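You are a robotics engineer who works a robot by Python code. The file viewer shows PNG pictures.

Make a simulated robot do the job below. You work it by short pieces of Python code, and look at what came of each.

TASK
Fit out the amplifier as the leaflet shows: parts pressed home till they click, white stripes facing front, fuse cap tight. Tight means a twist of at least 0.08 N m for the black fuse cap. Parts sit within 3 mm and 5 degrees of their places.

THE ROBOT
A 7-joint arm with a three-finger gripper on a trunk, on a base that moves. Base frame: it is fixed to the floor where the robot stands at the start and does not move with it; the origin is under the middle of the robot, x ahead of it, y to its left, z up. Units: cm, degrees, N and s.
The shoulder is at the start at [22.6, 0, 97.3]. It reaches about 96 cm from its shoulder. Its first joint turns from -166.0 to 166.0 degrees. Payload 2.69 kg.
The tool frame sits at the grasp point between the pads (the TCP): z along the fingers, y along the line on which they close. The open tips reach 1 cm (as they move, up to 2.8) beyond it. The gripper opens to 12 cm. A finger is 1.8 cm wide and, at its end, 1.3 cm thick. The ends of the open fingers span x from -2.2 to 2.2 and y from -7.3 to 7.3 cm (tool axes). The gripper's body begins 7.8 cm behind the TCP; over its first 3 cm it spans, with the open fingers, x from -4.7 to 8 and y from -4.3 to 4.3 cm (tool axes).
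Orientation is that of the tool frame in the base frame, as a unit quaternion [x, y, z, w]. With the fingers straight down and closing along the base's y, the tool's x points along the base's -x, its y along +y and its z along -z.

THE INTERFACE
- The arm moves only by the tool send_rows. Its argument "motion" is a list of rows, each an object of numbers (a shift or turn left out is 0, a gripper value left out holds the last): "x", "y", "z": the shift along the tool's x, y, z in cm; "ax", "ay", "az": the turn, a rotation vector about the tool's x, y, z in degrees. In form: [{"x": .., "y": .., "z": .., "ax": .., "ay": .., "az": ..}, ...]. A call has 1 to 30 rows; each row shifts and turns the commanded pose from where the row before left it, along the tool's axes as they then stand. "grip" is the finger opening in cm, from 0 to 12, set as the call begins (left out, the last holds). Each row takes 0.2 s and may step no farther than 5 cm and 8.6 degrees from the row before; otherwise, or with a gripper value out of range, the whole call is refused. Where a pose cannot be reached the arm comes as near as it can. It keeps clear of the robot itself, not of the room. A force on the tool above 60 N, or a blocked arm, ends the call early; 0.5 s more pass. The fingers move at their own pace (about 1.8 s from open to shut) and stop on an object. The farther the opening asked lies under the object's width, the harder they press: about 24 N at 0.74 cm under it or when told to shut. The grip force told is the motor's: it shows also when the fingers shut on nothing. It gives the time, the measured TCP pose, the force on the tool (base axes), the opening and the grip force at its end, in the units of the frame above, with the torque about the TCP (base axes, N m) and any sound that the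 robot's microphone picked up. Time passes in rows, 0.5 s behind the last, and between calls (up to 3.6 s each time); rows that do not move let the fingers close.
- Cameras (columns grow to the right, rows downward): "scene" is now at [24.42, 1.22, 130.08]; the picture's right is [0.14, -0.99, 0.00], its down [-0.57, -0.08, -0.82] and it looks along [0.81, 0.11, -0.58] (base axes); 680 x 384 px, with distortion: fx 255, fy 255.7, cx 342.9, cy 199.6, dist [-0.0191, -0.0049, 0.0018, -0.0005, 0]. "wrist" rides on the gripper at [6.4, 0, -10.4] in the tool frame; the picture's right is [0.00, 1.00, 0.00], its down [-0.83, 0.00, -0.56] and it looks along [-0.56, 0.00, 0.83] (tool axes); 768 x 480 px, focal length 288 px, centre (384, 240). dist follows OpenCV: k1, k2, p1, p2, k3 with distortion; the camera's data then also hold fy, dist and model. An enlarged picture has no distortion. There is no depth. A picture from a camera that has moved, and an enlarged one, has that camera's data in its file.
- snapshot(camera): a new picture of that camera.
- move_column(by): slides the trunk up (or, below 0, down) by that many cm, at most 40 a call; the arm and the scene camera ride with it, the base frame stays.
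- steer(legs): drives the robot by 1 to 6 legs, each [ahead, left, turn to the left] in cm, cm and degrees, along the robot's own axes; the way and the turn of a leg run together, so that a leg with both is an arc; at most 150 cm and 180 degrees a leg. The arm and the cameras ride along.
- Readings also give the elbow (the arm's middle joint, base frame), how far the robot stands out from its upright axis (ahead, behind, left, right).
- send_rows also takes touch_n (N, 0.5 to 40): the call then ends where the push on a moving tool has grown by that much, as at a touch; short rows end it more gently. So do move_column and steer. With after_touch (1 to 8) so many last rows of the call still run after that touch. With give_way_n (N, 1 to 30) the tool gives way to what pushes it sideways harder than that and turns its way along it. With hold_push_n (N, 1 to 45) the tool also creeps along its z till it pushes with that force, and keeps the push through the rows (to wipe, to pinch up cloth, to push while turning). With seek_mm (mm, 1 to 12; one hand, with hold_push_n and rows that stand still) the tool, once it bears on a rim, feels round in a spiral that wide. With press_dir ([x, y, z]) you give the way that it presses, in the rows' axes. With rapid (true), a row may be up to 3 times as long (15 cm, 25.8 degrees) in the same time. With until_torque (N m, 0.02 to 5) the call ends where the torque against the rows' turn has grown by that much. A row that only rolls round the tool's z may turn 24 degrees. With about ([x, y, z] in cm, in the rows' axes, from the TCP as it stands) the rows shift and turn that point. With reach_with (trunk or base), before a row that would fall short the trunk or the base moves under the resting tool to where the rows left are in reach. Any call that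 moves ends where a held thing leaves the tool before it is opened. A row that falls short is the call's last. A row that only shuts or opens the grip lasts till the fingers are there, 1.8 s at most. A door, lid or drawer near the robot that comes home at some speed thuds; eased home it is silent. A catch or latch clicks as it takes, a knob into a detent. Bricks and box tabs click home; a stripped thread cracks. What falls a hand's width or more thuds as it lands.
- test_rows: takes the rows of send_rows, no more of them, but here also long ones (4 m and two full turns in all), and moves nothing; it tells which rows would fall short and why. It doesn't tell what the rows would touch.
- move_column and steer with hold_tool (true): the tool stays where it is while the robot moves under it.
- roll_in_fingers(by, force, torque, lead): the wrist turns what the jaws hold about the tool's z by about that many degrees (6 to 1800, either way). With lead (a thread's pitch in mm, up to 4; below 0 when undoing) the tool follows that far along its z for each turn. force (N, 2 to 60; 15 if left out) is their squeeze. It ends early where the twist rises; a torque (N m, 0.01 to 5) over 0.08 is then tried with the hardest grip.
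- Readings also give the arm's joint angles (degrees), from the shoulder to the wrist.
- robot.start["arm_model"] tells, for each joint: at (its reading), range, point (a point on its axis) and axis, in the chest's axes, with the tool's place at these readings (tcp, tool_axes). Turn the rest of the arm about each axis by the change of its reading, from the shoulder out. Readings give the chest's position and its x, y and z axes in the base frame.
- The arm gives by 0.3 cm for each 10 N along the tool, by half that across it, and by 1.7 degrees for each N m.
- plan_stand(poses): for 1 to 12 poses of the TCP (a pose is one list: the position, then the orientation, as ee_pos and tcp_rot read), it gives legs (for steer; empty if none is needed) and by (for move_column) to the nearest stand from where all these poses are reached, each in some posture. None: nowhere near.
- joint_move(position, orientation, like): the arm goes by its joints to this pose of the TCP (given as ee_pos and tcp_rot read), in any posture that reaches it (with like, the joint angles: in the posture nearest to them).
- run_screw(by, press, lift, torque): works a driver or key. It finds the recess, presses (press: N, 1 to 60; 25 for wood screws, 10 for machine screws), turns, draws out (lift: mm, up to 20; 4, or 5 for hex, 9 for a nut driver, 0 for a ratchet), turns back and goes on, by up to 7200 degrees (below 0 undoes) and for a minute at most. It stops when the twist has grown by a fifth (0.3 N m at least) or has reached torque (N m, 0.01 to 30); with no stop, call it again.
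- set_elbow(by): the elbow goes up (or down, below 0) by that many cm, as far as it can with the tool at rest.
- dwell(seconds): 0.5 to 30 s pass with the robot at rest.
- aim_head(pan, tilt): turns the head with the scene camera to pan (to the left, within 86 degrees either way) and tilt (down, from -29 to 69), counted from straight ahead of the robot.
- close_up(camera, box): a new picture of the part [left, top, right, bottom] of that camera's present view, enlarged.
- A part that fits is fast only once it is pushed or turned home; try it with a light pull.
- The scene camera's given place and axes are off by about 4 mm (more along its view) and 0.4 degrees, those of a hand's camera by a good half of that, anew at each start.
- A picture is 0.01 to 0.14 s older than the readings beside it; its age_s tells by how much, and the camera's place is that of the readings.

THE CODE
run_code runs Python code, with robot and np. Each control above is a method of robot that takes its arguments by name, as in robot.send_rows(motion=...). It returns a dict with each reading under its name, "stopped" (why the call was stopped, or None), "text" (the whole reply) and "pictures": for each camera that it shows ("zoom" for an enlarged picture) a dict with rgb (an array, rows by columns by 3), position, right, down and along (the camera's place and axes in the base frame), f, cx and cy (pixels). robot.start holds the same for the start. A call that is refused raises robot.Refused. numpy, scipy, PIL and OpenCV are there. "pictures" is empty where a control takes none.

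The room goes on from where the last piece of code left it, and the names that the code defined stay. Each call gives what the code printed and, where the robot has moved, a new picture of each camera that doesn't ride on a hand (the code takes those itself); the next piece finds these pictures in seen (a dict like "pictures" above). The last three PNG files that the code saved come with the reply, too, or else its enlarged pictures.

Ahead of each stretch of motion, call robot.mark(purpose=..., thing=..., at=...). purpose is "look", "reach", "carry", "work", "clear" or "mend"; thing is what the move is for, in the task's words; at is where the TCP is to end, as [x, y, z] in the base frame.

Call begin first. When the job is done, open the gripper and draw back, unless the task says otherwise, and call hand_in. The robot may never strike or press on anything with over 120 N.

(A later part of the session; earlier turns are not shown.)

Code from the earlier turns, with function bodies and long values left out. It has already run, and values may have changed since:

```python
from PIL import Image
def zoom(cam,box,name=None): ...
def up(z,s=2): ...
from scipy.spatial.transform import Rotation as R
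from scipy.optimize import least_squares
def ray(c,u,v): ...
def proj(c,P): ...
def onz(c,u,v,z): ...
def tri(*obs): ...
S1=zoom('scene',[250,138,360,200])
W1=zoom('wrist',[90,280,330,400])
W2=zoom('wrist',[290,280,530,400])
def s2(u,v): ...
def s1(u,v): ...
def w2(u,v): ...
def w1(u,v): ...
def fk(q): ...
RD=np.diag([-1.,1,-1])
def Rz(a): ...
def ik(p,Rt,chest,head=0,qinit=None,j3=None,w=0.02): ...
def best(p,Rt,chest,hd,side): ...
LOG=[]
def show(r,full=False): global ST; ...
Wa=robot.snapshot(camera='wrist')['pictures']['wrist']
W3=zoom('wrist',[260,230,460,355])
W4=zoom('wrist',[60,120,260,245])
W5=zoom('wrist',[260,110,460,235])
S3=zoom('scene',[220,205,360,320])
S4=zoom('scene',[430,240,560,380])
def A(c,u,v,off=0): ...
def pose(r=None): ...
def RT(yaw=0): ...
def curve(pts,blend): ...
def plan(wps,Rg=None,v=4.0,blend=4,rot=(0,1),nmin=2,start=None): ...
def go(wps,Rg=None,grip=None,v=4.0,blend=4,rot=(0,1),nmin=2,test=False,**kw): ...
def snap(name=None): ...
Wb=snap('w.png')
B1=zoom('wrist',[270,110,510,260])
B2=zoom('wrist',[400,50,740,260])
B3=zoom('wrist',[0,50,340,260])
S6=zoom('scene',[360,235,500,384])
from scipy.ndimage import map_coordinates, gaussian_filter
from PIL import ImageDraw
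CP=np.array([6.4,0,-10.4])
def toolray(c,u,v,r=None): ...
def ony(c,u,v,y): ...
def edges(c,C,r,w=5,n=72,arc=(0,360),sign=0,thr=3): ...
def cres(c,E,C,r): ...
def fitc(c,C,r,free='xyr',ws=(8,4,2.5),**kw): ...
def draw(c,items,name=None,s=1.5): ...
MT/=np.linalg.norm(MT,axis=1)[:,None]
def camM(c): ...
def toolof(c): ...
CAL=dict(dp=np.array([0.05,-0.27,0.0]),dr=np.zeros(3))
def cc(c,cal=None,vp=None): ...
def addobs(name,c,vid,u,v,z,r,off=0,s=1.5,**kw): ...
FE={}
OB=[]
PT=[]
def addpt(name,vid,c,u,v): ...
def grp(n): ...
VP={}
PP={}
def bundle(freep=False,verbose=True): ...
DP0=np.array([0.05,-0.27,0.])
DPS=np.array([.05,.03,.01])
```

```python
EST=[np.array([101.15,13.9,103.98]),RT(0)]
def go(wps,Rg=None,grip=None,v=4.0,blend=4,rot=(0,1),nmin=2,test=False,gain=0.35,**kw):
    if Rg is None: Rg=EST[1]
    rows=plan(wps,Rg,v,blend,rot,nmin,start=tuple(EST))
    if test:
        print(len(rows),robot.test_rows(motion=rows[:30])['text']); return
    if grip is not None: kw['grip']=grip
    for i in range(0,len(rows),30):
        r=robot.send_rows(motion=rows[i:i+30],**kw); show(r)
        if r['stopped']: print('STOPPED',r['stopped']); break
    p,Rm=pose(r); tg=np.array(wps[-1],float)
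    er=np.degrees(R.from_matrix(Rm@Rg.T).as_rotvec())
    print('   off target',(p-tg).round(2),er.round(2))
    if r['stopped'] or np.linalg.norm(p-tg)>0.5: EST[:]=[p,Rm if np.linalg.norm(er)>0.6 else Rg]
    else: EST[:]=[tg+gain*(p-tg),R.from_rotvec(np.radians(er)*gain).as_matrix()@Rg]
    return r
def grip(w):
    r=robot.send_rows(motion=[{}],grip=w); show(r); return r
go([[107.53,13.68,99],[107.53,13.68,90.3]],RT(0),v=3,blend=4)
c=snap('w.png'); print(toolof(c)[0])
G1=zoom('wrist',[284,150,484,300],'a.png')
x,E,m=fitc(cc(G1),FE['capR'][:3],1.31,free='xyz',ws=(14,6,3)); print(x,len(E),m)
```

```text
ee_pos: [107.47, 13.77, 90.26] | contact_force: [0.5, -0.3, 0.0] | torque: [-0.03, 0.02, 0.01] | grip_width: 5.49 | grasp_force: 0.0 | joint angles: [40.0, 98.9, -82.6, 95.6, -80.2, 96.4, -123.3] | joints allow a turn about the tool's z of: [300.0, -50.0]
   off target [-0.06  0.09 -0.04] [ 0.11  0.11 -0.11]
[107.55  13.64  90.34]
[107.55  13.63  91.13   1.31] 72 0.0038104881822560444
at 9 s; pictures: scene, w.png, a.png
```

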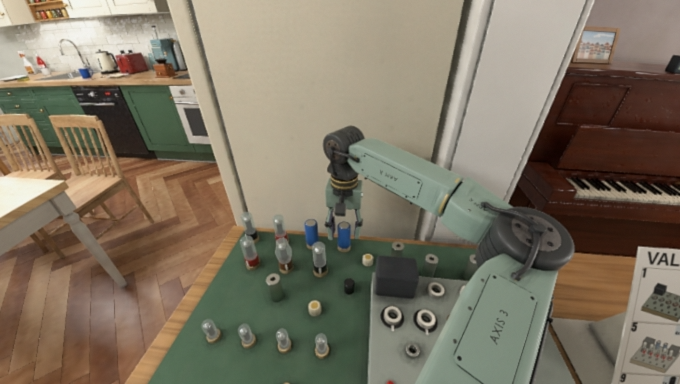

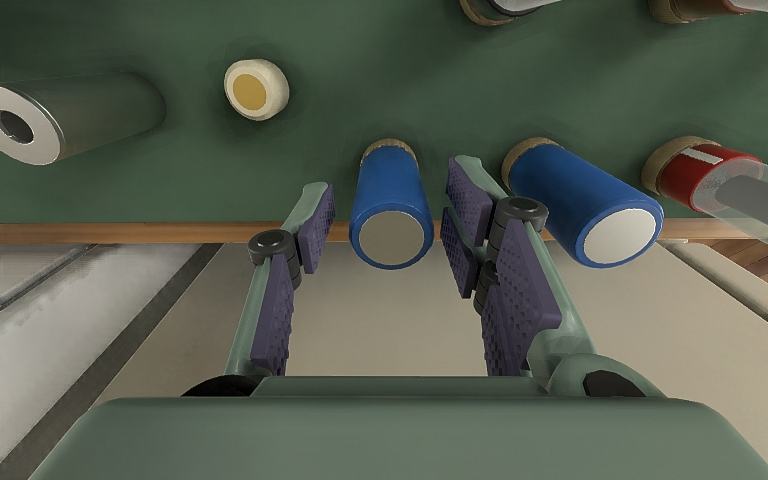

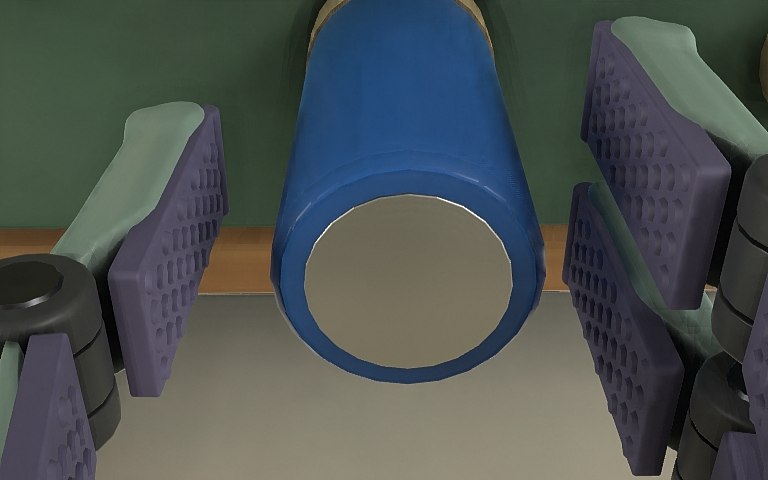

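```python
G2=zoom('wrist',[310,120,470,220]); G3=zoom('wrist',[480,120,720,280]); G4=zoom('wrist',[190,40,350,140])
addobs('capR',G1,3,None,None,0,1.31,ws=(14,6,3)); addobs('capL',G3,3,None,None,0,1.31,ws=(14,6,3)); addobs('knobB',G4,3,None,None,0,.81,ws=(10,6,3))
bundle()
robot.mark(purpose='reach',thing='blue capacitor',at=[107.5,13.7,90.3])
grip(2.2)
G5=zoom('wrist',[284,120,484,280])
Image.fromarray(np.vstack([up(G2,1.5),up(G5,1.5)])).save('a.png')
```

```text
capR 3 [107.42  13.63  91.32   1.28] 72 0.0037
capL 3 [107.32  22.54  91.32   1.28] 72 0.0034
knobB 3 [103.     6.75  85.06   0.8 ] 72 0.0025
cost 39.1 817 {'dr': array([ 0.13, -0.09,  0.16]), 'dp': array([ 0.05, -0.27,  0.  ])} [0.09 0.07 0.07 0.05 0.03 0.01]
b2 [80.86  1.4  96.47  1.34]
b3 [80.92 -3.79 96.47  1.34]
b4 [80.97 -8.97 96.47  1.34]
capL [107.39  22.65  91.21   1.3 ]
capR [107.49  13.64  91.21   1.3 ]
knobB [102.99   6.72  84.98   0.8 ]
knobF [87.69 17.61 84.98  0.8 ]
knobR [106.26 -22.95  84.98   0.8 ]
s1 [79.25 -2.05 88.9   1.14]
s2 [79.31 -8.45 88.9   1.14]
s3 [ 79.38 -14.85  88.9    1.14]
shA [103.63  -0.5   89.48   1.45]
shB [100.32  -8.24  89.48   1.45]
shF [89.91 27.09 89.48  1.45]
blkB [107.2   40.69  91.34]
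blkF [98.37 18.61 91.39]
brn [98.33 27.57 91.41]
cb [71.17  5.2  83.65]
ct [71.15  5.18 87.69]
fuse [71.9  19.34 85.97]
redB [107.26  31.69  91.39]
redF [98.29 36.62 91.29]
0 [ 0.01  0.01 -0.01  0.03  0.01  0.02]
1 [-0.01 -0.02  0.12 -0.01 -0.03 -0.07]
2 [-0.01 -0.   -0.13 -0.04  0.02  0.03]
3 [ 0.01  0.02  0.01  0.01 -0.01  0.01]
ee_pos: [107.47, 13.77, 90.27] | contact_force: [0.9, -0.2, -0.1] | mean force: [0.05, 0.09, -0.07] | torque: [0.01, -0.02, 0.01] | grip_width: 3.43 | grasp_force: 23.8 | joint angles: [40.0, 98.9, -82.6, 95.6, -80.2, 96.4, -123.3] | joints allow a turn about the tool's z of: [300.0, -50.0]
at 10 s; pictures: scene, a.png
```

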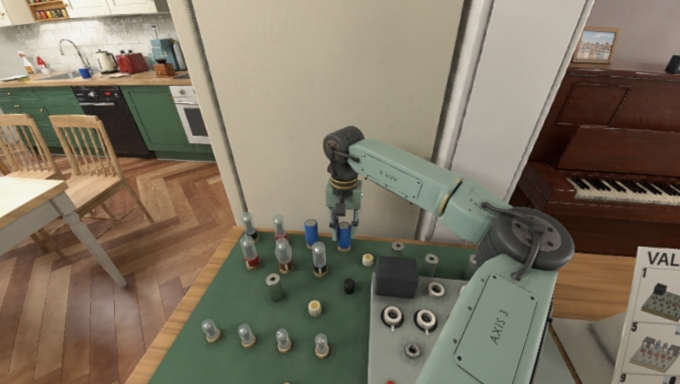

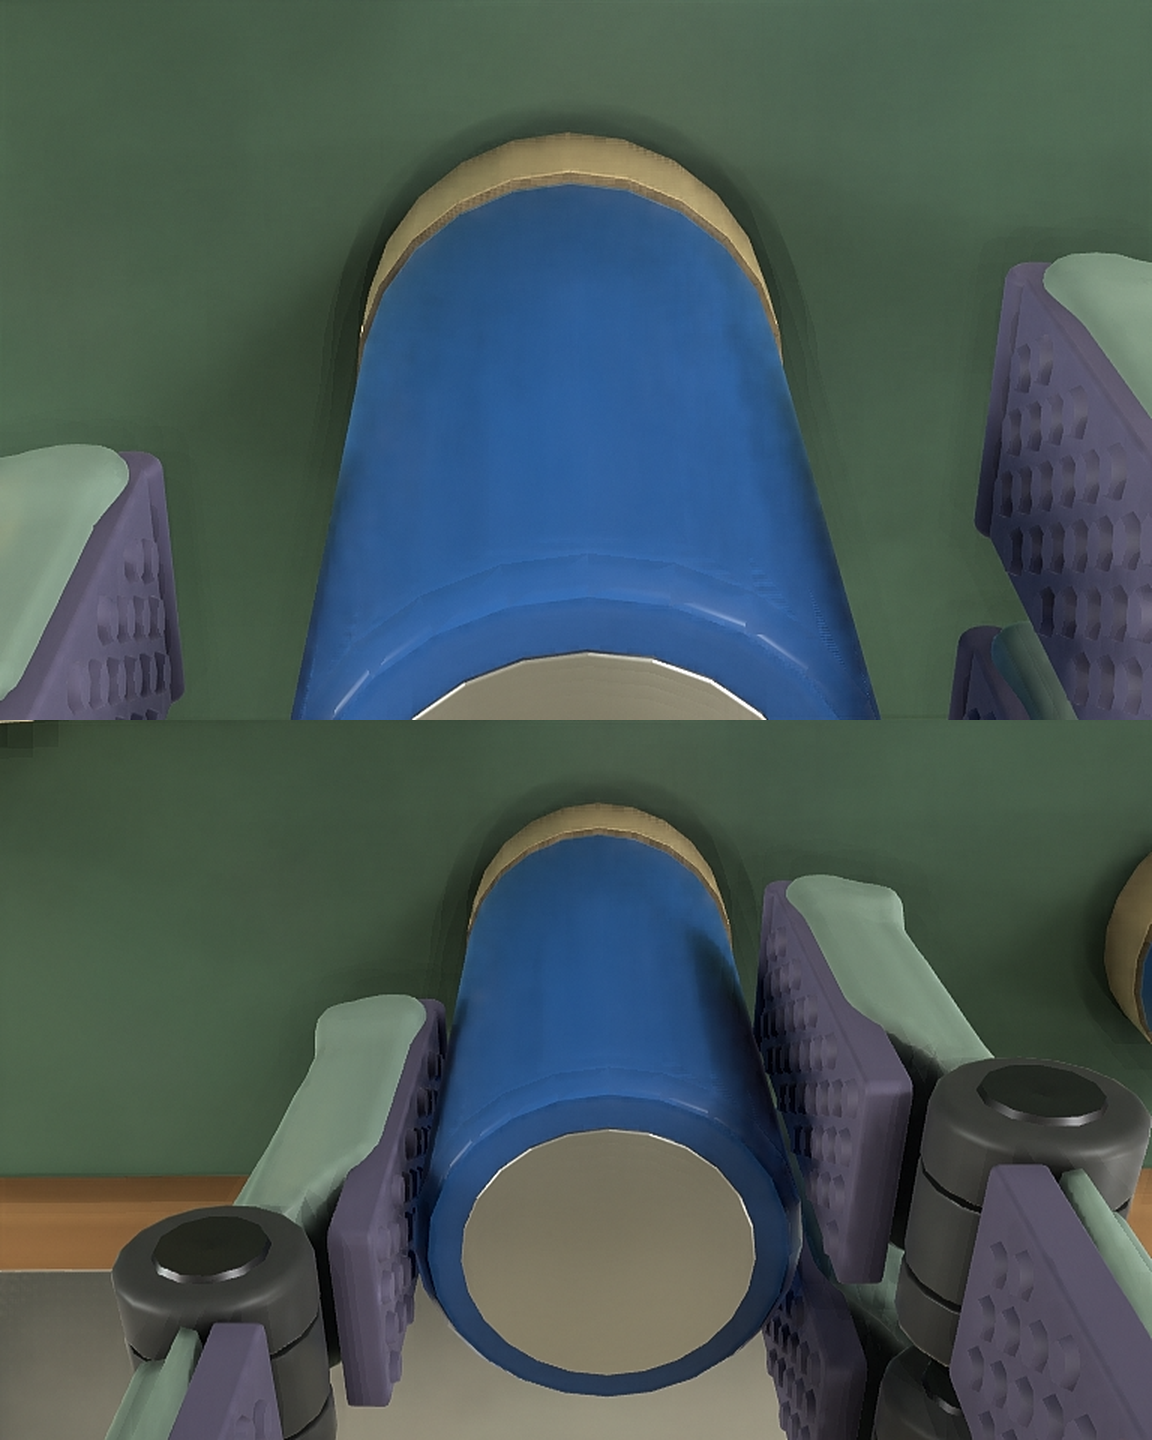

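```python
# calibrate the scene camera on points known from the hand camera
for n in ('b2','b3','b4'):
    o=[o for o in OB if o[0]==n][0]; k=cc(o[2],vp=VP[1]); FE[n]=fitc(k,np.array([85.6,{'b2':-5.1,'b3':-11.5,'b4':-17.9}[n],88.9]),1.63)[0]; print(n,FE[n])
cor=[(A(S3,782,102),FE['capR']),(A(S3,617,91),FE['capL']),(A(S3,427,371),FE['shF']),(A(S3,634,501),FE['knobF']),(A(S6,267,660,577),FE['knobB']),(A(S6,382,617,577),FE['shA']),(A(S6,511,667,577),FE['shB']),(A(S6,439,1013,577),FE['s1']),(A(S4,475,1053,577),FE['s3']),(A(S4,502,921,577),FE['b4']),(A(S4,360,906,577),FE['b3']),(A(S6,490,895,577),FE['b2'])]
def sc(c,x):
    M=camM(c)@R.from_rotvec(np.radians(x[3:])).as_matrix(); d=dict(c); d.update(position=c['position']+x[:3],right=M[0],down=M[1],along=M[2]); return d
s=least_squares(lambda x:np.r_[np.concatenate([proj(sc(c,x),P[:3])-[u,v] for (c,u,v),P in cor]),x/0.5],np.zeros(6)); SX=s.x; print(SX,s.fun.round(1))
def son(a,z): return onz(sc(a[0],SX),a[1],a[2],z)
for n,a,z in [('csL',A(S6,528,784,577),88.9),('csR',A(S4,393,788,577),88.9),('b1',A(S6,362,880,577),88.9),('b5',A(S4,645,938,577),88.9),('s4',A(S4,636,1074,577),88.9),('shC',A(S6,682,668,577),89.5),('trafoL foot',A(S6,298,803,577),87.7),('trafoL foot',A(S6,445,815,577),87.7),('trafoR foot',A(S4,505,847,577),87.7),('trafoR foot',A(S4,672,862,577),87.7),('backcorner',A(S6,286,718,577),87.7)]:
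    print(n,son(a,z))
for z in (91,92,93): print(z,son(A(S6,300,720,577),z),son(A(S6,458,735,577),z),son(A(S6,452,665,577),z))
```

```text
b2 [85.5  -5.2  88.9   1.66]
b3 [ 85.57 -11.61  88.9    1.66]
b4 [ 85.63 -18.01  88.9    1.66]
[-0.4  -0.04 -0.11 -0.07 -0.25  0.2 ] [ 0.5  0.9 -0.6 -0.7 -0.4 -0.3  0.   0.5  0.9  0.2  0.5  0.1  0.3  0.2 -0.3  1.1 -0.4  0.9 -0.6 -0.5 -0.3 -1.2  0.9 -1.3 -0.8 -0.1 -0.2 -0.1 -0.5  0.4]
csL [92.28 -8.07 88.9 ]
csR [ 92.36 -14.88  88.9 ]
b1 [85.34  1.25 88.9 ]
b5 [ 85.63 -24.32  88.9 ]
s4 [ 79.48 -21.28  88.9 ]
shC [101.62 -18.69  89.5 ]
trafoL foot [90.22  4.55 87.7 ]
trafoL foot [90.53 -3.57 87.7 ]
trafoR foot [ 90.42 -20.2   87.7 ]
trafoR foot [ 90.67 -28.28  87.7 ]
backcorner [96.04  5.44 87.7 ]
91 [93.32  4.76 91.  ] [93.44 -4.03 91.  ] [98.61 -4.21 91.  ]
92 [92.51  4.81 92.  ] [92.63 -3.78 92.  ] [97.68 -3.96 92.  ]
93 [91.7   4.87 93.  ] [91.81 -3.53 93.  ] [96.76 -3.7  93.  ]
at 10 s; pictures: none, as the robot has not moved
```

```python
robot.mark(purpose='carry',thing='blue capacitor',at=[92.4,-14.9,95.5])
go([[107.5,13.7,102.5],[101,-6,102.5],[95.2,-14.3,100]],RT(0),v=4,blend=[6,8])
c=snap('w.png')
H1=zoom('wrist',[264,10,504,160]); H2=zoom('wrist',[284,120,484,280]); H3=zoom('wrist',[380,10,620,160])
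Image.fromarray(np.vstack([up(H1,1.5),up(H2,1.5)])).save('a.png')
```

```text
ee_pos: [95.26, -14.22, 100.05] | contact_force: [-0.2, 0.2, -0.1] | torque: [-0.05, 0.0, -0.01] | grip_width: 3.43 | grasp_force: 23.7 | joint angles: [82.5, 104.5, -70.3, 106.1, -70.0, 104.2, -151.3] | joints allow a turn about the tool's z of: [60.0, -20.0]
   off target [0.06 0.08 0.05] [ 0.23  0.   -0.11]
at 13 s; pictures: scene, w.png, a.png
```

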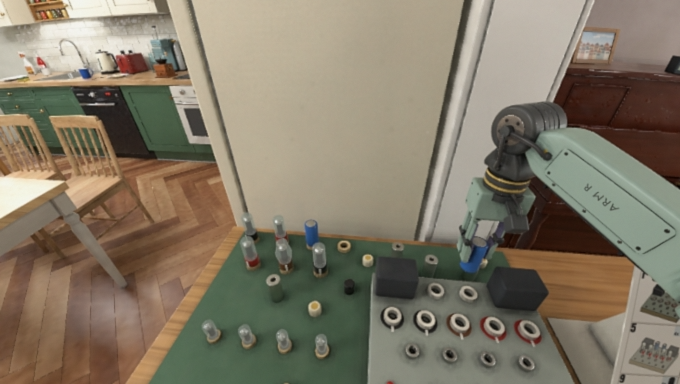

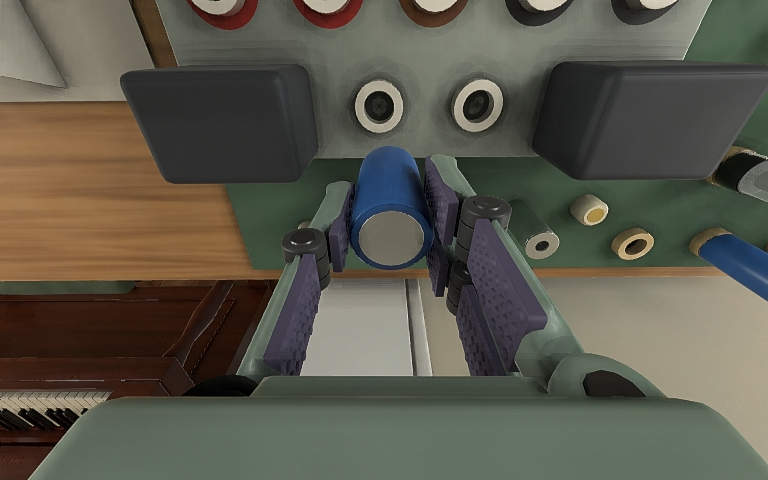

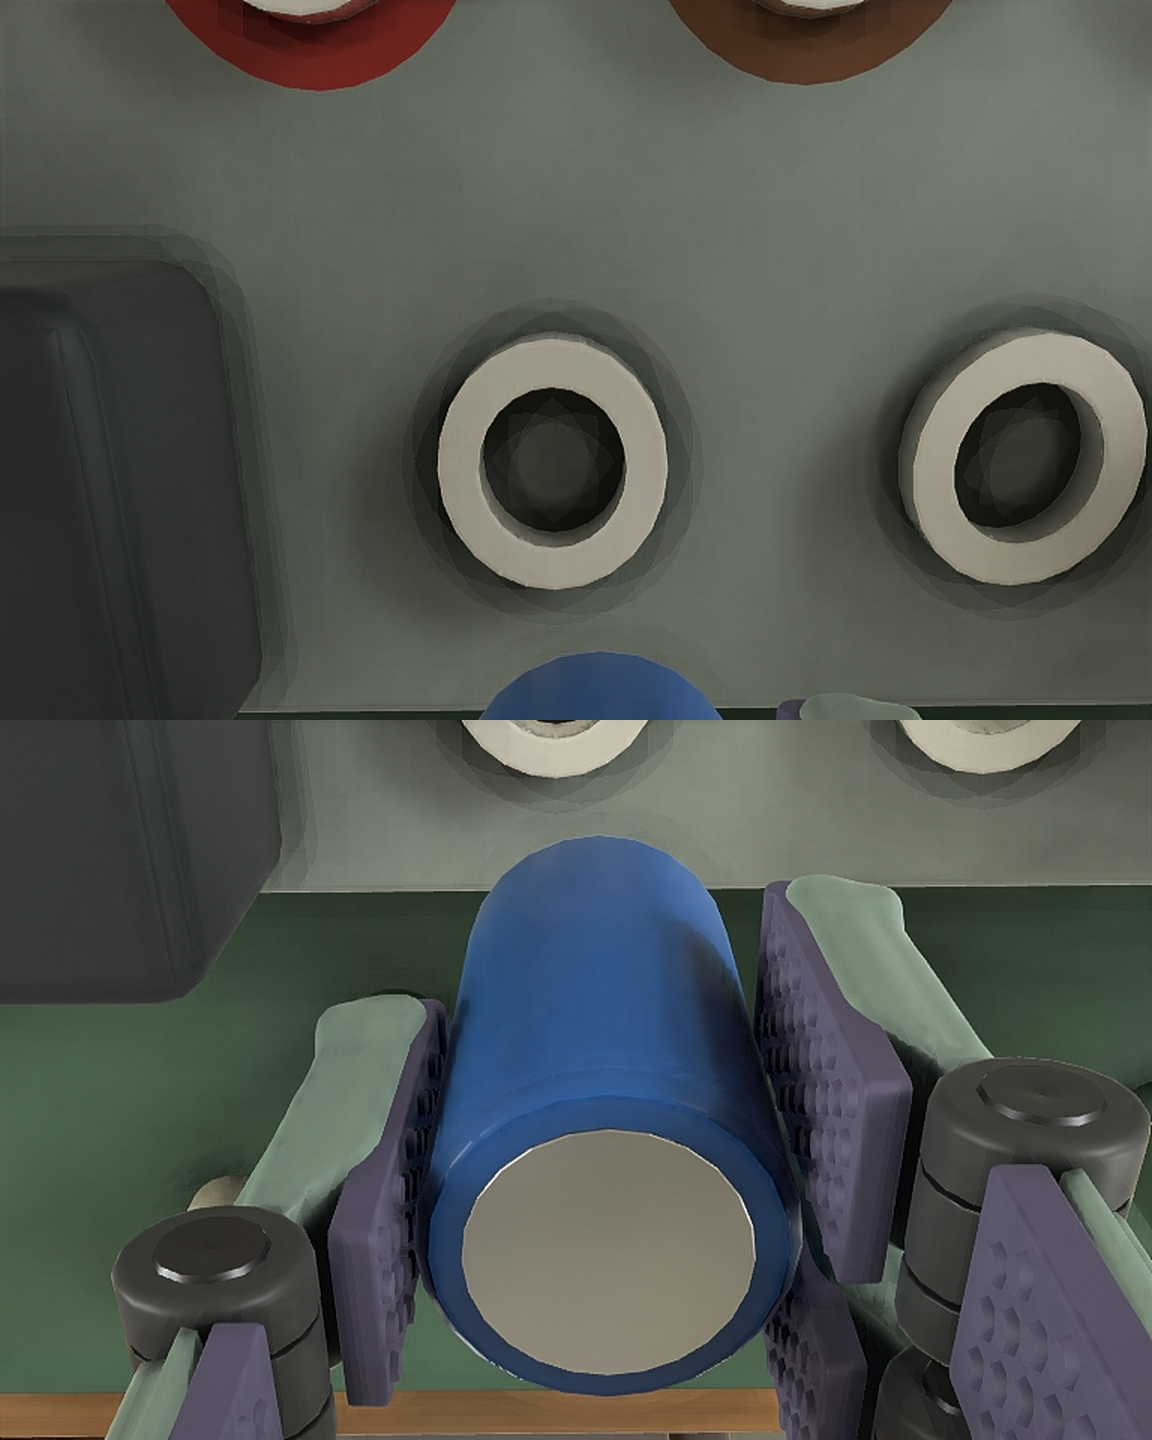

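```python
addobs('csR',H1,4,553,463,88.9,1.66,ws=(4,2.5)); addobs('csL',H3,4,None,None,0,1.66,ws=(12,4,2.5)) if FE.setdefault('csL',np.array([92.28,-8.07,88.9,1.66])) is not None else 0
print('inner',fitc(cc(H1),FE['csR'][:3],1.03,ws=(4,2.5))[0])
H4=zoom('wrist',[500,170,680,280])
addobs('shA',H4,4,None,None,0,1.45,ws=(12,4,2.5)); addobs('knobB',H4,4,None,None,0,.8,ws=(6,3,2))
def intool(c,C):
    p,Rt=cc(c)['tool']; return Rt.T@(np.array(C[:3])-p)
def tcam(c):
    # camera in a frame fixed to the tool: origin at the TCP, axes as the base's at yaw 0
    k=cc(c); p,Rt=k['tool']; Q=RD@Rt.T; d=dict(k)
    d.update(position=Q@(k['position']-p),right=Q@k['right'],down=Q@k['down'],along=Q@k['along']); return d
T=tcam(H2)
x,E,m=fitc(T,[0,0,0.85],1.30,free='xyz',ws=(8,4,2.5)); print('top',x,m)
xb,E,m=fitc(T,[0,0,x[2]-7.0],1.75,free='xy',ws=(8,4,2.5),arc=(115,245)); print('bot',xb,m,len(E))
xb,E,m=fitc(T,[0,0,x[2]-7.0],1.75,free='xyz',ws=(8,4,2.5),arc=(110,250)); print('bot',xb,m,len(E))
print('before grip',fitc(tcam(G1),[0,0,0.85],1.30,free='xyz',ws=(8,4,2.5))[0],fitc(tcam(G2),[0,0,x[2]-7.0],1.75,free='xy',ws=(8,4,2.5),arc=(115,245))[0])
S7=zoom('scene',[365,240,565,384],'a.png')
print(cc(H1)['tool'],EST)
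```

```text
csR 4 [ 92.37 -14.82  88.9    1.64] 72 0.0041
csL 4 [92.31 -8.04 88.9   1.64] 72 0.0048
inner [ 92.37 -14.82  88.9    1.05]
shA 4 [103.54  -0.5   89.48   1.44] 72 0.004
knobB 4 [102.93   6.72  84.97   0.8 ] 72 0.0052
top [-0.06 -0.03  0.87  1.3 ] 0.003938862411220767
bot [-0.05 -0.04 -6.13  1.75] 0.00456127650467919 72
bot [-0.08 -0.04 -6.03  1.75] 0.003355656193084866 72
before grip [-0.07 -0.01  0.85  1.3 ] [-0.06 -0.02 -6.13  1.75]
(array([ 95.36, -14.15,  99.9 ]), array([[-1., -0.,  0.],
       [-0.,  1.,  0.],
       [-0.,  0., -1.]])) [array([ 95.22, -14.27, 100.02]), array([[-1.,  0.,  0.],
       [ 0.,  1.,  0.],
       [ 0.,  0., -1.]])]
at 13 s; pictures: a.png
```

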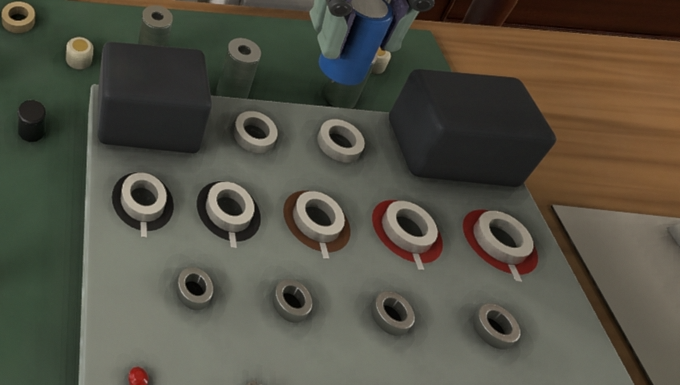

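```python
def zaround(P,rad):
    # enlarged hand picture round a world point, from the present pose
    c=cc(robot.snapshot(camera='wrist')['pictures']['wrist']); u,v=proj(c,P[:3]); d=(np.array(P[:3])-c['position'])@c['along']
    h=max(40,rad*c['f']/d*1.25); w=h*1.6
    u=np.clip(u,w,768-w); v=np.clip(v,h,480-h)
    return zoom('wrist',[int(u-w),int(v-h),int(u+w),int(v+h)])
x,E,m=fitc(cc(H1),[92.42,-14.83,88.5],1.66,free='xyr',ws=(4,2.5)); print(x)
held=np.array([-0.06,-0.03])
d=x[:2]-cc(H1)['tool'][0][:2]-held; print(d)
tg=EST[0][:2]+d
go([[*tg,98.2],[*tg,96.6]],RT(0),v=2,blend=1.5)
K=zoom('wrist',[310,100,470,200],'a.png')
xs,E,m=fitc(cc(K),x[:3],x[3],free='xy',ws=(10,4,2.5),arc=(110,250)); print(xs,m,len(E),xs[:2]-cc(K)['tool'][0][:2]-held)
```

```text
[ 92.44 -14.83  88.5    1.67]
[-2.86 -0.65]
ee_pos: [92.34, -14.81, 96.63] | contact_force: [-0.9, -0.5, -0.2] | torque: [-0.01, 0.03, -0.01] | grip_width: 3.43 | grasp_force: 24.0 | joint angles: [87.6, 101.1, -71.4, 113.2, -72.1, 102.3, -150.7] | joints allow a turn about the tool's z of: [80.0, -20.0]
   off target [-0.02  0.11  0.03] [ 0.11  0.11 -0.11]
[ 92.54 -14.86  88.5    1.67] 0.008222375939728632 69 [0.11 0.05]
at 14 s; pictures: scene, a.png
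```

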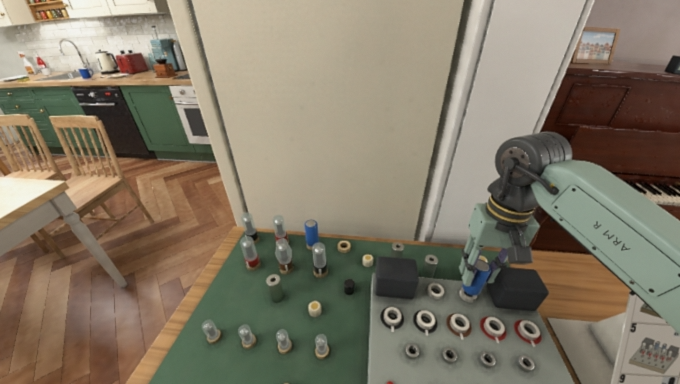

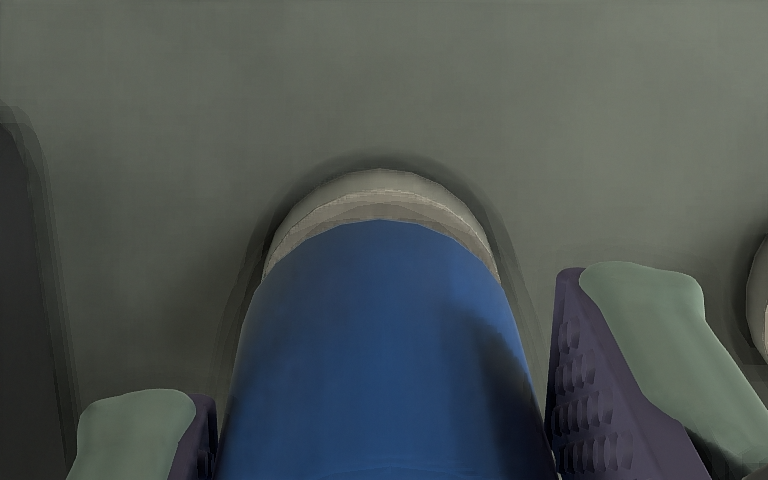

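```python
k=cc(K); p=k['tool'][0]
for (u,v,z) in [(381,169,87.7),(381,189,88.5),(381,203,88.5)]: print(onz(k,u,v,z)+[1.67,0,0]-p)
xs,E,m=fitc(k,[p[0]-.06,p[1]-.03,87.7],1.67,free='xy',ws=(4,2.5),arc=(115,245)); print(xs,m,xs[:2]-p[:2]-held)
draw(k,[xs,[*xs[:2],88.5,1.67]],'a.png')
```

```text
[-0.01  0.01 -8.94]
[ 0.05  0.   -8.14]
[ 0.23  0.   -8.14]
[ 92.46 -14.88  87.7    1.67] 0.0027474449924994593 [0.04 0.03]
at 14 s; pictures: a.png
```

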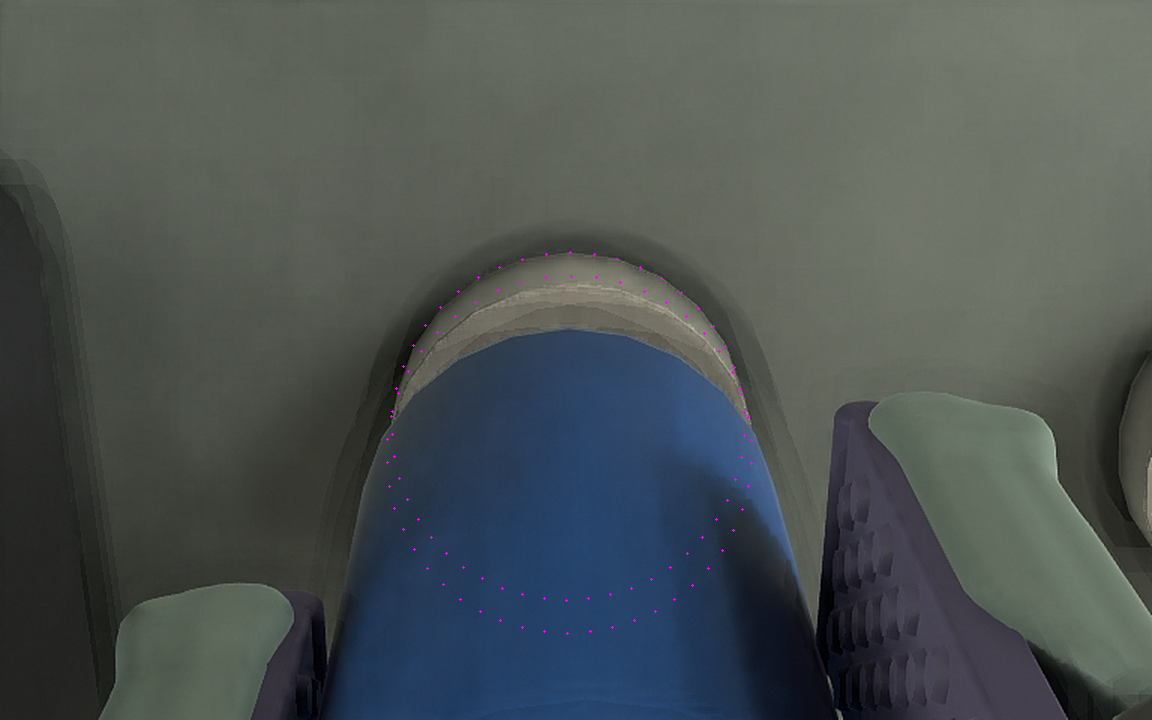

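```python
robot.mark(purpose='work',thing='blue capacitor',at=[92.4,-14.85,94.8])
tg=EST[0][:2]+[0.03,0.03]
r=go([[*tg,96.1],[*tg,94.2]],RT(0),v=0.3,blend=0.3,touch_n=22)
print(r['text'])
K=zoom('wrist',[284,110,484,280],'a.png')
print(fitc(tcam(K),[0,0,0.85],1.30,free='xyz',ws=(8,4,2.5))[0],cc(K)['tool'][0])
```

```text
ee_pos: [92.25, -14.85, 95.13] | contact_force: [-0.7, 0.7, 1.9] | torque: [0.01, 0.04, -0.02] | grip_width: 3.43 | grasp_force: 23.2 | joint angles: [88.1, 99.8, -72.5, 114.4, -73.6, 101.2, -150.5] | joints allow a turn about the tool's z of: [100.0, -20.0] | heard: snap | stopped in row 12: the force on the tool changed by as much as was asked; the commanded pose now lies on the row's line, as far along as the tool got
STOPPED stopped in row 12: the force on the tool changed by as much as was asked; the commanded pose now lies on the row's line, as far along as the tool got
   off target [-0.13  0.    0.93] [ 0.11 -0.23 -0.11]
time_s: 17.4
ee_pos: [92.25, -14.85, 95.13]
tcp_rot: [0.001, 1.0, 0.001, 0.002]
contact_force: [-0.7, 0.7, 1.9]
torque: [0.01, 0.04, -0.02]
grip_width: 3.43
grasp_force: 23.2
joint angles: [88.1, 99.8, -72.5, 114.4, -73.6, 101.2, -150.5]
elbow: [59.97, -29.35, 110.74]
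joints allow a turn about the tool's z of: [100.0, -20.0]
trunk travel left (down, up): [-61.1, 0.2]
robot x, y, heading: [32.93, 6.11, -0.1]
stands out: [64.3, 30.6, 30.6, 42.2]
chest position: [45.49, 6.03, 103.39]
chest axes: [[1.0, -0.0014, 0.0002], [0.0014, 1.0, -0.0001], [-0.0002, 0.0001, 1.0]]
head pan, tilt: [7.9, 35.2]
heard: snap
stopped in row 12: the force on the tool changed by as much as was asked; the commanded pose now lies on the row's line, as far along as the tool got
[-0.03 -0.03  0.86  1.3 ] [ 92.35 -14.87  95.2 ]
at 17 s; pictures: scene, a.png
```

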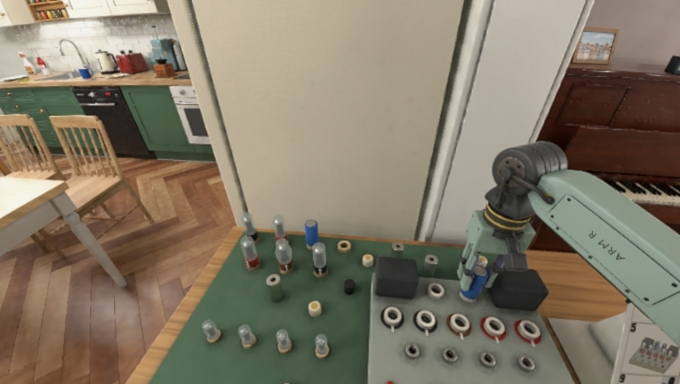

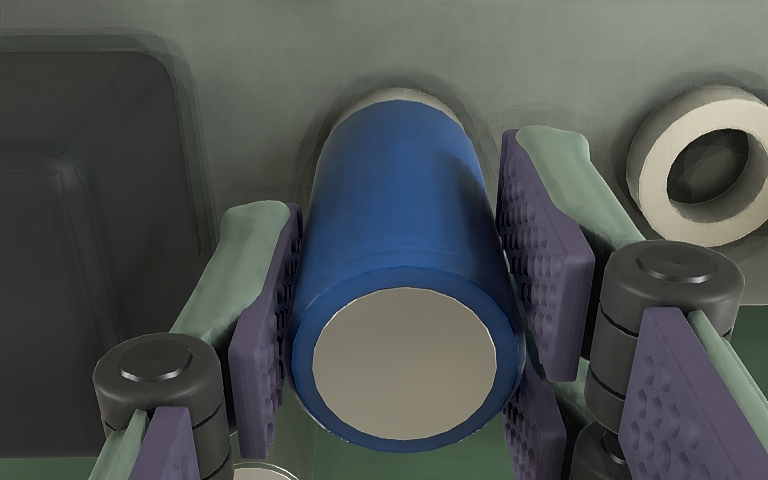

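```python
def pull(dz=0.18):
    r=robot.send_rows(motion=[{'z':-dz},{},{},{}]); show(r); return r
r=pull(); print(r.keys())
```

```text
ee_pos: [92.28, -14.83, 95.13] | contact_force: [0.9, 1.6, -2.2] | mean force: [0.63, 1.82, -2.76] | torque: [0.16, -0.07, -0.02] | grip_width: 3.43 | grasp_force: 23.9 | joint angles: [87.8, 100.0, -72.6, 114.3, -73.5, 101.4, -150.4] | joints allow a turn about the tool's z of: [100.0, -20.0]
dict_keys(['stopped', 'text', 'time_s', 'ee_pos', 'tcp_rot', 'contact_force', 'mean force', 'torque', 'grip_width', 'grasp_force', 'joint angles', 'elbow', "joints allow a turn about the tool's z of", 'trunk travel left (down, up)', 'robot x, y, heading', 'stands out', 'chest position', 'chest axes', 'head pan, tilt', 'pictures'])
at 18 s; pictures: scene
```

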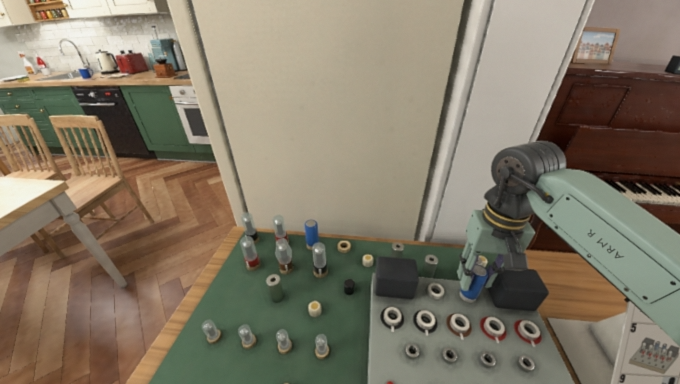

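```python
def resync(Rg):
    p=pose()[0]; c=robot.snapshot(camera='wrist')['pictures']['wrist']; p2,R2=toolof(c)
    er=(R.from_matrix(pose()[1]@Rg.T).as_rotvec()+R.from_matrix(R2@Rg.T).as_rotvec())/2
    EST[:]=[(p+p2)/2,R.from_rotvec(er*0.6).as_matrix()@Rg]
robot.mark(purpose='clear',thing='blue capacitor',at=[92.4,-14.8,101])
grip(5.0); resync(RT(0))
robot.mark(purpose='reach',thing='blue capacitor',at=[107.4,22.65,90.3])
go([[92.35,-14.8,101.5],[107.45,22.67,100],[107.45,22.67,90.3]],RT(0),v=4,blend=[3,5])
G1=zoom('wrist',[284,120,484,280],'a.png')
print(fitc(tcam(G1),[0,0,0.85],1.30,free='xyz',ws=(14,8,4,2.5))[0],cc(G1)['tool'][0])
```

```text
ee_pos: [92.52, -14.89, 95.37] | contact_force: [0.0, -0.4, -0.7] | mean force: [0.37, 0.35, -1.21] | torque: [-0.01, -0.01, -0.02] | grip_width: 5.03 | grasp_force: 0.0 | joint angles: [87.8, 100.1, -72.6, 114.1, -73.5, 101.5, -150.6] | joints allow a turn about the tool's z of: [100.0, -20.0]
ee_pos: [107.26, 22.74, 90.09] | contact_force: [0.5, 0.0, -0.1] | torque: [0.03, 0.04, -0.04] | grip_width: 5.03 | grasp_force: 0.2 | joint angles: [28.7, 105.9, -90.5, 91.3, -74.1, 89.4, -117.6] | joints allow a turn about the tool's z of: [290.0, -50.0]
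   off target [-0.19  0.07 -0.21] [-0.11  0.    0.  ]
[0.04 0.06 1.   1.3 ] [107.28  22.71  90.14]
at 23 s; pictures: scene, a.png
```

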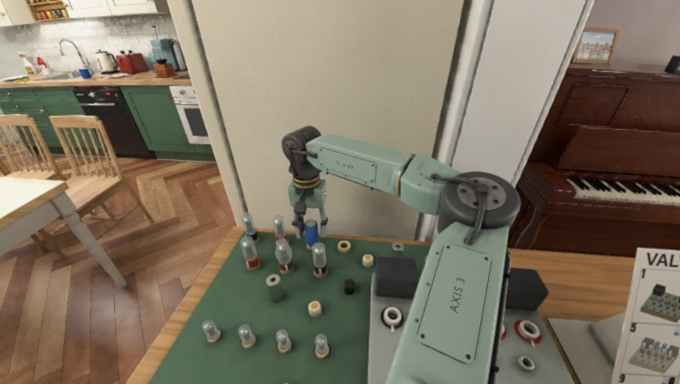

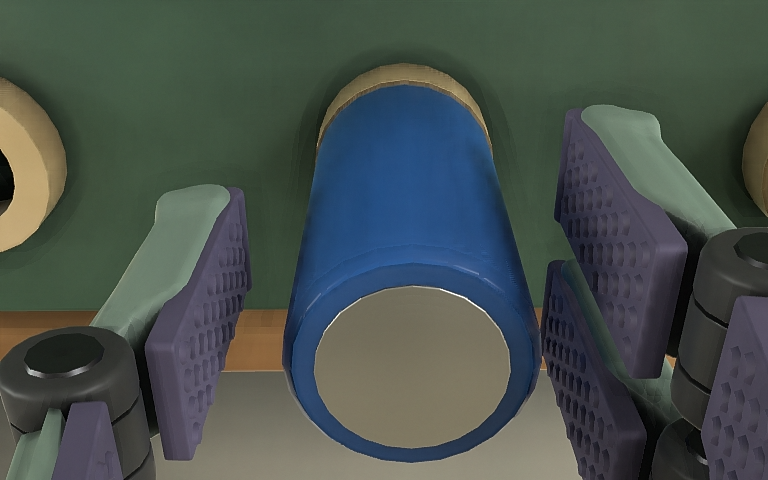

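```python
grip(2.2)
robot.mark(purpose='carry',thing='blue capacitor',at=[92.35,-8.05,95])
go([[*EST[0][:2],102.5],[100,-6.5,102.5],[92.33,-8.05,101],[92.33,-8.05,96.6]],RT(0),v=4,blend=[6,6,3])
K=zoom('wrist',[284,100,484,280]); T=tcam(K)
x,E,m=fitc(T,[0,0,1.0],1.30,free='xyz',ws=(8,4,2.5)); print('top',x,m)
xb,E,m=fitc(T,[0,0,x[2]-7.0],1.75,free='xy',ws=(4,2.5),arc=(115,245)); print('bot',xb,m,len(E))
K2=zoom('wrist',[310,100,470,200]); k=cc(K2); p=k['tool'][0]
xs,E,m=fitc(k,[p[0],p[1],87.7],1.67,free='xy',ws=(8,4,2.5),arc=(115,245)); print(xs,m,p,xs[:2]-p[:2]-xb[:2])
draw(k,[xs,[*xs[:2],88.85,1.67]],'a.png');
```

```text
ee_pos: [107.26, 22.75, 90.1] | contact_force: [0.1, 0.3, 0.2] | mean force: [-0.02, 0.22, 0.27] | torque: [0.0, -0.01, 0.02] | grip_width: 3.44 | grasp_force: 23.3 | joint angles: [28.7, 105.9, -90.5, 91.3, -74.1, 89.4, -117.6] | joints allow a turn about the tool's z of: [290.0, -50.0]
ee_pos: [92.44, -8.12, 96.55] | contact_force: [0.9, -0.2, -0.1] | torque: [0.02, -0.01, 0.0] | grip_width: 3.44 | grasp_force: 24.2 | joint angles: [82.9, 103.4, -71.1, 118.8, -68.9, 99.7, -140.2] | joints allow a turn about the tool's z of: [60.0, -30.0]
   off target [ 0.11 -0.07 -0.05] [-0.11  0.   -0.11]
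top [ 0.03 -0.05  1.02  1.3 ] 0.0038854623713655556
bot [ 0.05 -0.04 -5.98  1.75] 0.004820823540522712 70
[92.33 -7.95 87.7   1.67] 0.0037551025784320347 [92.3  -8.03 96.62] [-0.02  0.11]
at 27 s; pictures: scene, a.png
```

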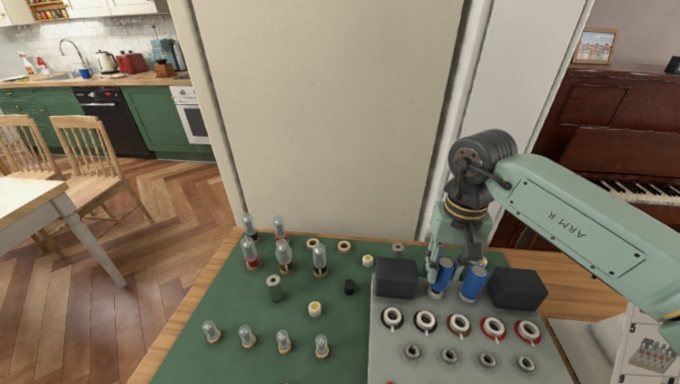

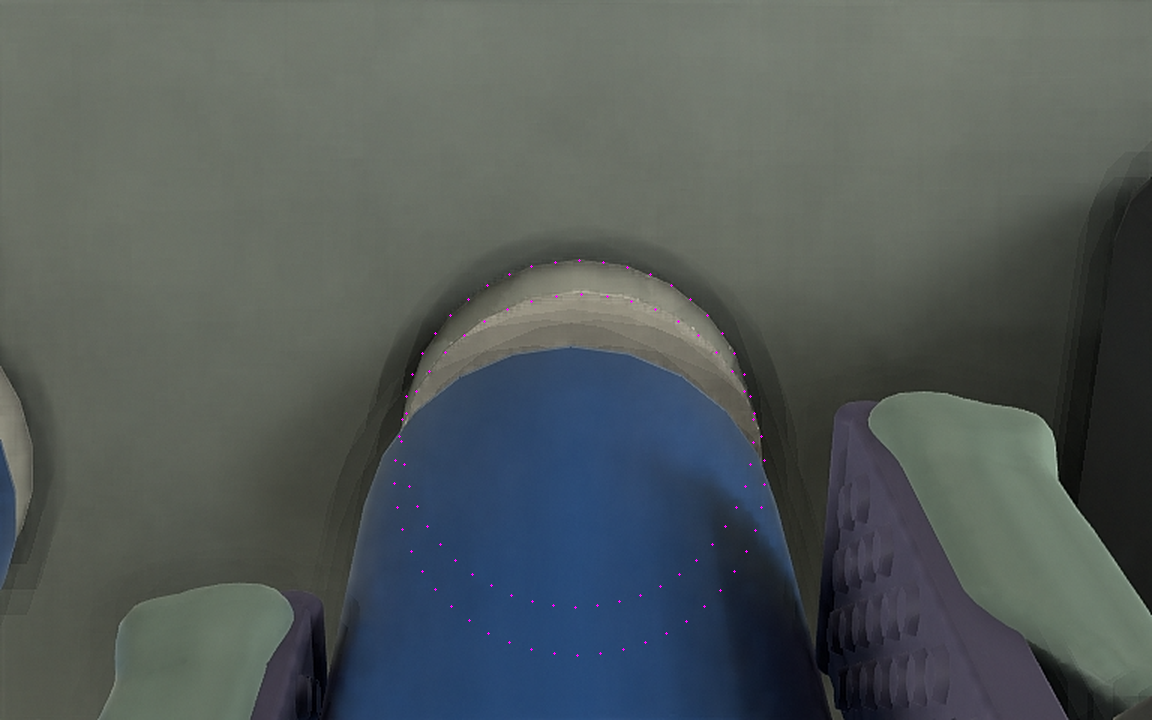

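```python
def press(d,z1,z2,Rg=None,touch=22,v=0.3):
    tg=EST[0][:2]+np.array(d)
    r=go([[*tg,z1],[*tg,z2]],Rg,v=v,blend=0.3,touch_n=touch)
    return r
def check(r,f=3.0):
    dz=float(np.clip((r['contact_force'][2]+f)*0.036,0.1,1.2)); return pull(dz)
robot.mark(purpose='work',thing='blue capacitor',at=[92.35,-8.0,95])
r=press([-0.02,0.11],96.2,94.1,RT(0))
if 'snap' in r['text']: check(r)
```

```text
ee_pos: [92.34, -7.99, 95.04] | contact_force: [-0.5, -1.7, 19.4] | torque: [-0.02, -0.07, -0.04] | grip_width: 3.44 | grasp_force: 23.7 | joint angles: [83.1, 102.1, -72.7, 120.4, -71.0, 98.3, -139.5] | joints allow a turn about the tool's z of: [80.0, -30.0] | heard: snap
   off target [-0.01 -0.03  0.94] [-0.34 -0.34 -0.11]
ee_pos: [92.37, -7.98, 95.04] | contact_force: [-1.1, -3.2, 2.8] | mean force: [-1.96, -2.79, 2.28] | torque: [-0.07, 0.03, -0.03] | grip_width: 3.44 | grasp_force: 23.4 | joint angles: [82.9, 102.3, -72.7, 120.2, -70.7, 98.6, -139.5] | joints allow a turn about the tool's z of: [70.0, -30.0]
at 31 s; pictures: scene
```

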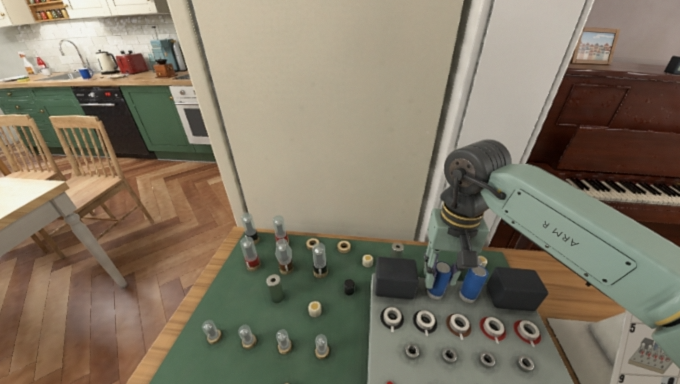

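```python
def check(r,f=3.0):
    dz=float(np.clip((r['contact_force'][2]+f)*0.046,0.1,1.4)); return pull(dz)
r=pull(0.25)
```

```text
ee_pos: [92.36, -7.98, 95.04] | contact_force: [0.7, -2.8, -5.1] | mean force: [-0.08, -2.6, -5.13] | torque: [-0.12, -0.02, -0.02] | grip_width: 3.44 | grasp_force: 24.2 | joint angles: [83.0, 102.4, -72.6, 120.2, -70.7, 98.6, -139.4] | joints allow a turn about the tool's z of: [70.0, -30.0]
at 32 s; pictures: scene
```

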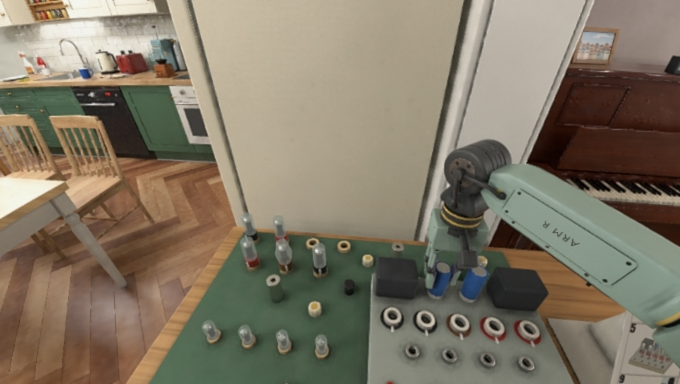

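```python
k=cc(W3,vp=VP[1]); k2=cc(B2,vp=VP[2])
def stripe(k,u,v,C,r):
    o,d=ray(k,u,v); a=d[0]**2+d[1]**2; b=2*((o[:2]-C[:2])@d[:2]); c_=np.sum((o[:2]-C[:2])**2)-r*r
    t=(-b-np.sqrt(max(0,b*b-4*a*c_)))/(2*a); P=o+t*d
    return (np.degrees(np.arctan2(P[1]-C[1],P[0]-C[0]))%360-180).round(1),P[2].round(2)
for n,uv in dict(blkF=(387,217),brn=(641,216),redF=(942,213),redB=(749,411),blkB=(1047,407)).items():
    C=PP[n]; xb,E,m=fitc(k,[C[0],C[1],83.0],1.8,free='xyr',ws=(6,3,2),arc=(100,260))
    print(n,C,xb,round(m,3),stripe(k,uv[0]/1.5,uv[1]/1.5,C,1.65))
V1=zoom('scene',[262,228,306,282]); v1=sc(V1,SX)
C=PP['brn']
prof=[(83,1.8),(84.2,1.8),(86.3,1.65),(88.6,1.95),(90.6,1.4),(91.8,1.35)]
a=draw(v1,[[C[0],C[1],z,r] for z,r in prof],s=1.5)
b=draw(sc(S1,SX),[[C[0],C[1],z,r] for z,r in prof],s=1.5)
Image.fromarray(np.vstack([a,b])).save('a.png')
C2=PP['redF']
draw(k,[[C[0],C[1],z,r] for z,r in prof]+[[C2[0],C2[1],z,r] for z,r in [(83,1.8),(84.2,1.8),(86.3,1.65),(91.5,1.5)]],'b.png');
```

```text
blkF [98.37 18.61 91.39] [98.39 18.58 83.    1.81] 0.008 (np.float64(11.0), np.float64(85.3))
brn [98.33 27.57 91.41] [98.26 27.55 83.    1.79] 0.006 (np.float64(26.4), np.float64(85.11))
redF [98.29 36.62 91.29] [98.21 36.54 83.    1.81] 0.007 (np.float64(-12.7), np.float64(85.13))
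redB [107.26  31.69  91.39] [107.26  31.64  83.     1.81] 0.006 (np.float64(41.8), np.float64(85.18))
blkB [107.2   40.69  91.34] [107.21  40.6   83.     1.86] 0.011 (np.float64(-30.9), np.float64(85.19))
at 32 s; pictures: a.png, b.png
```

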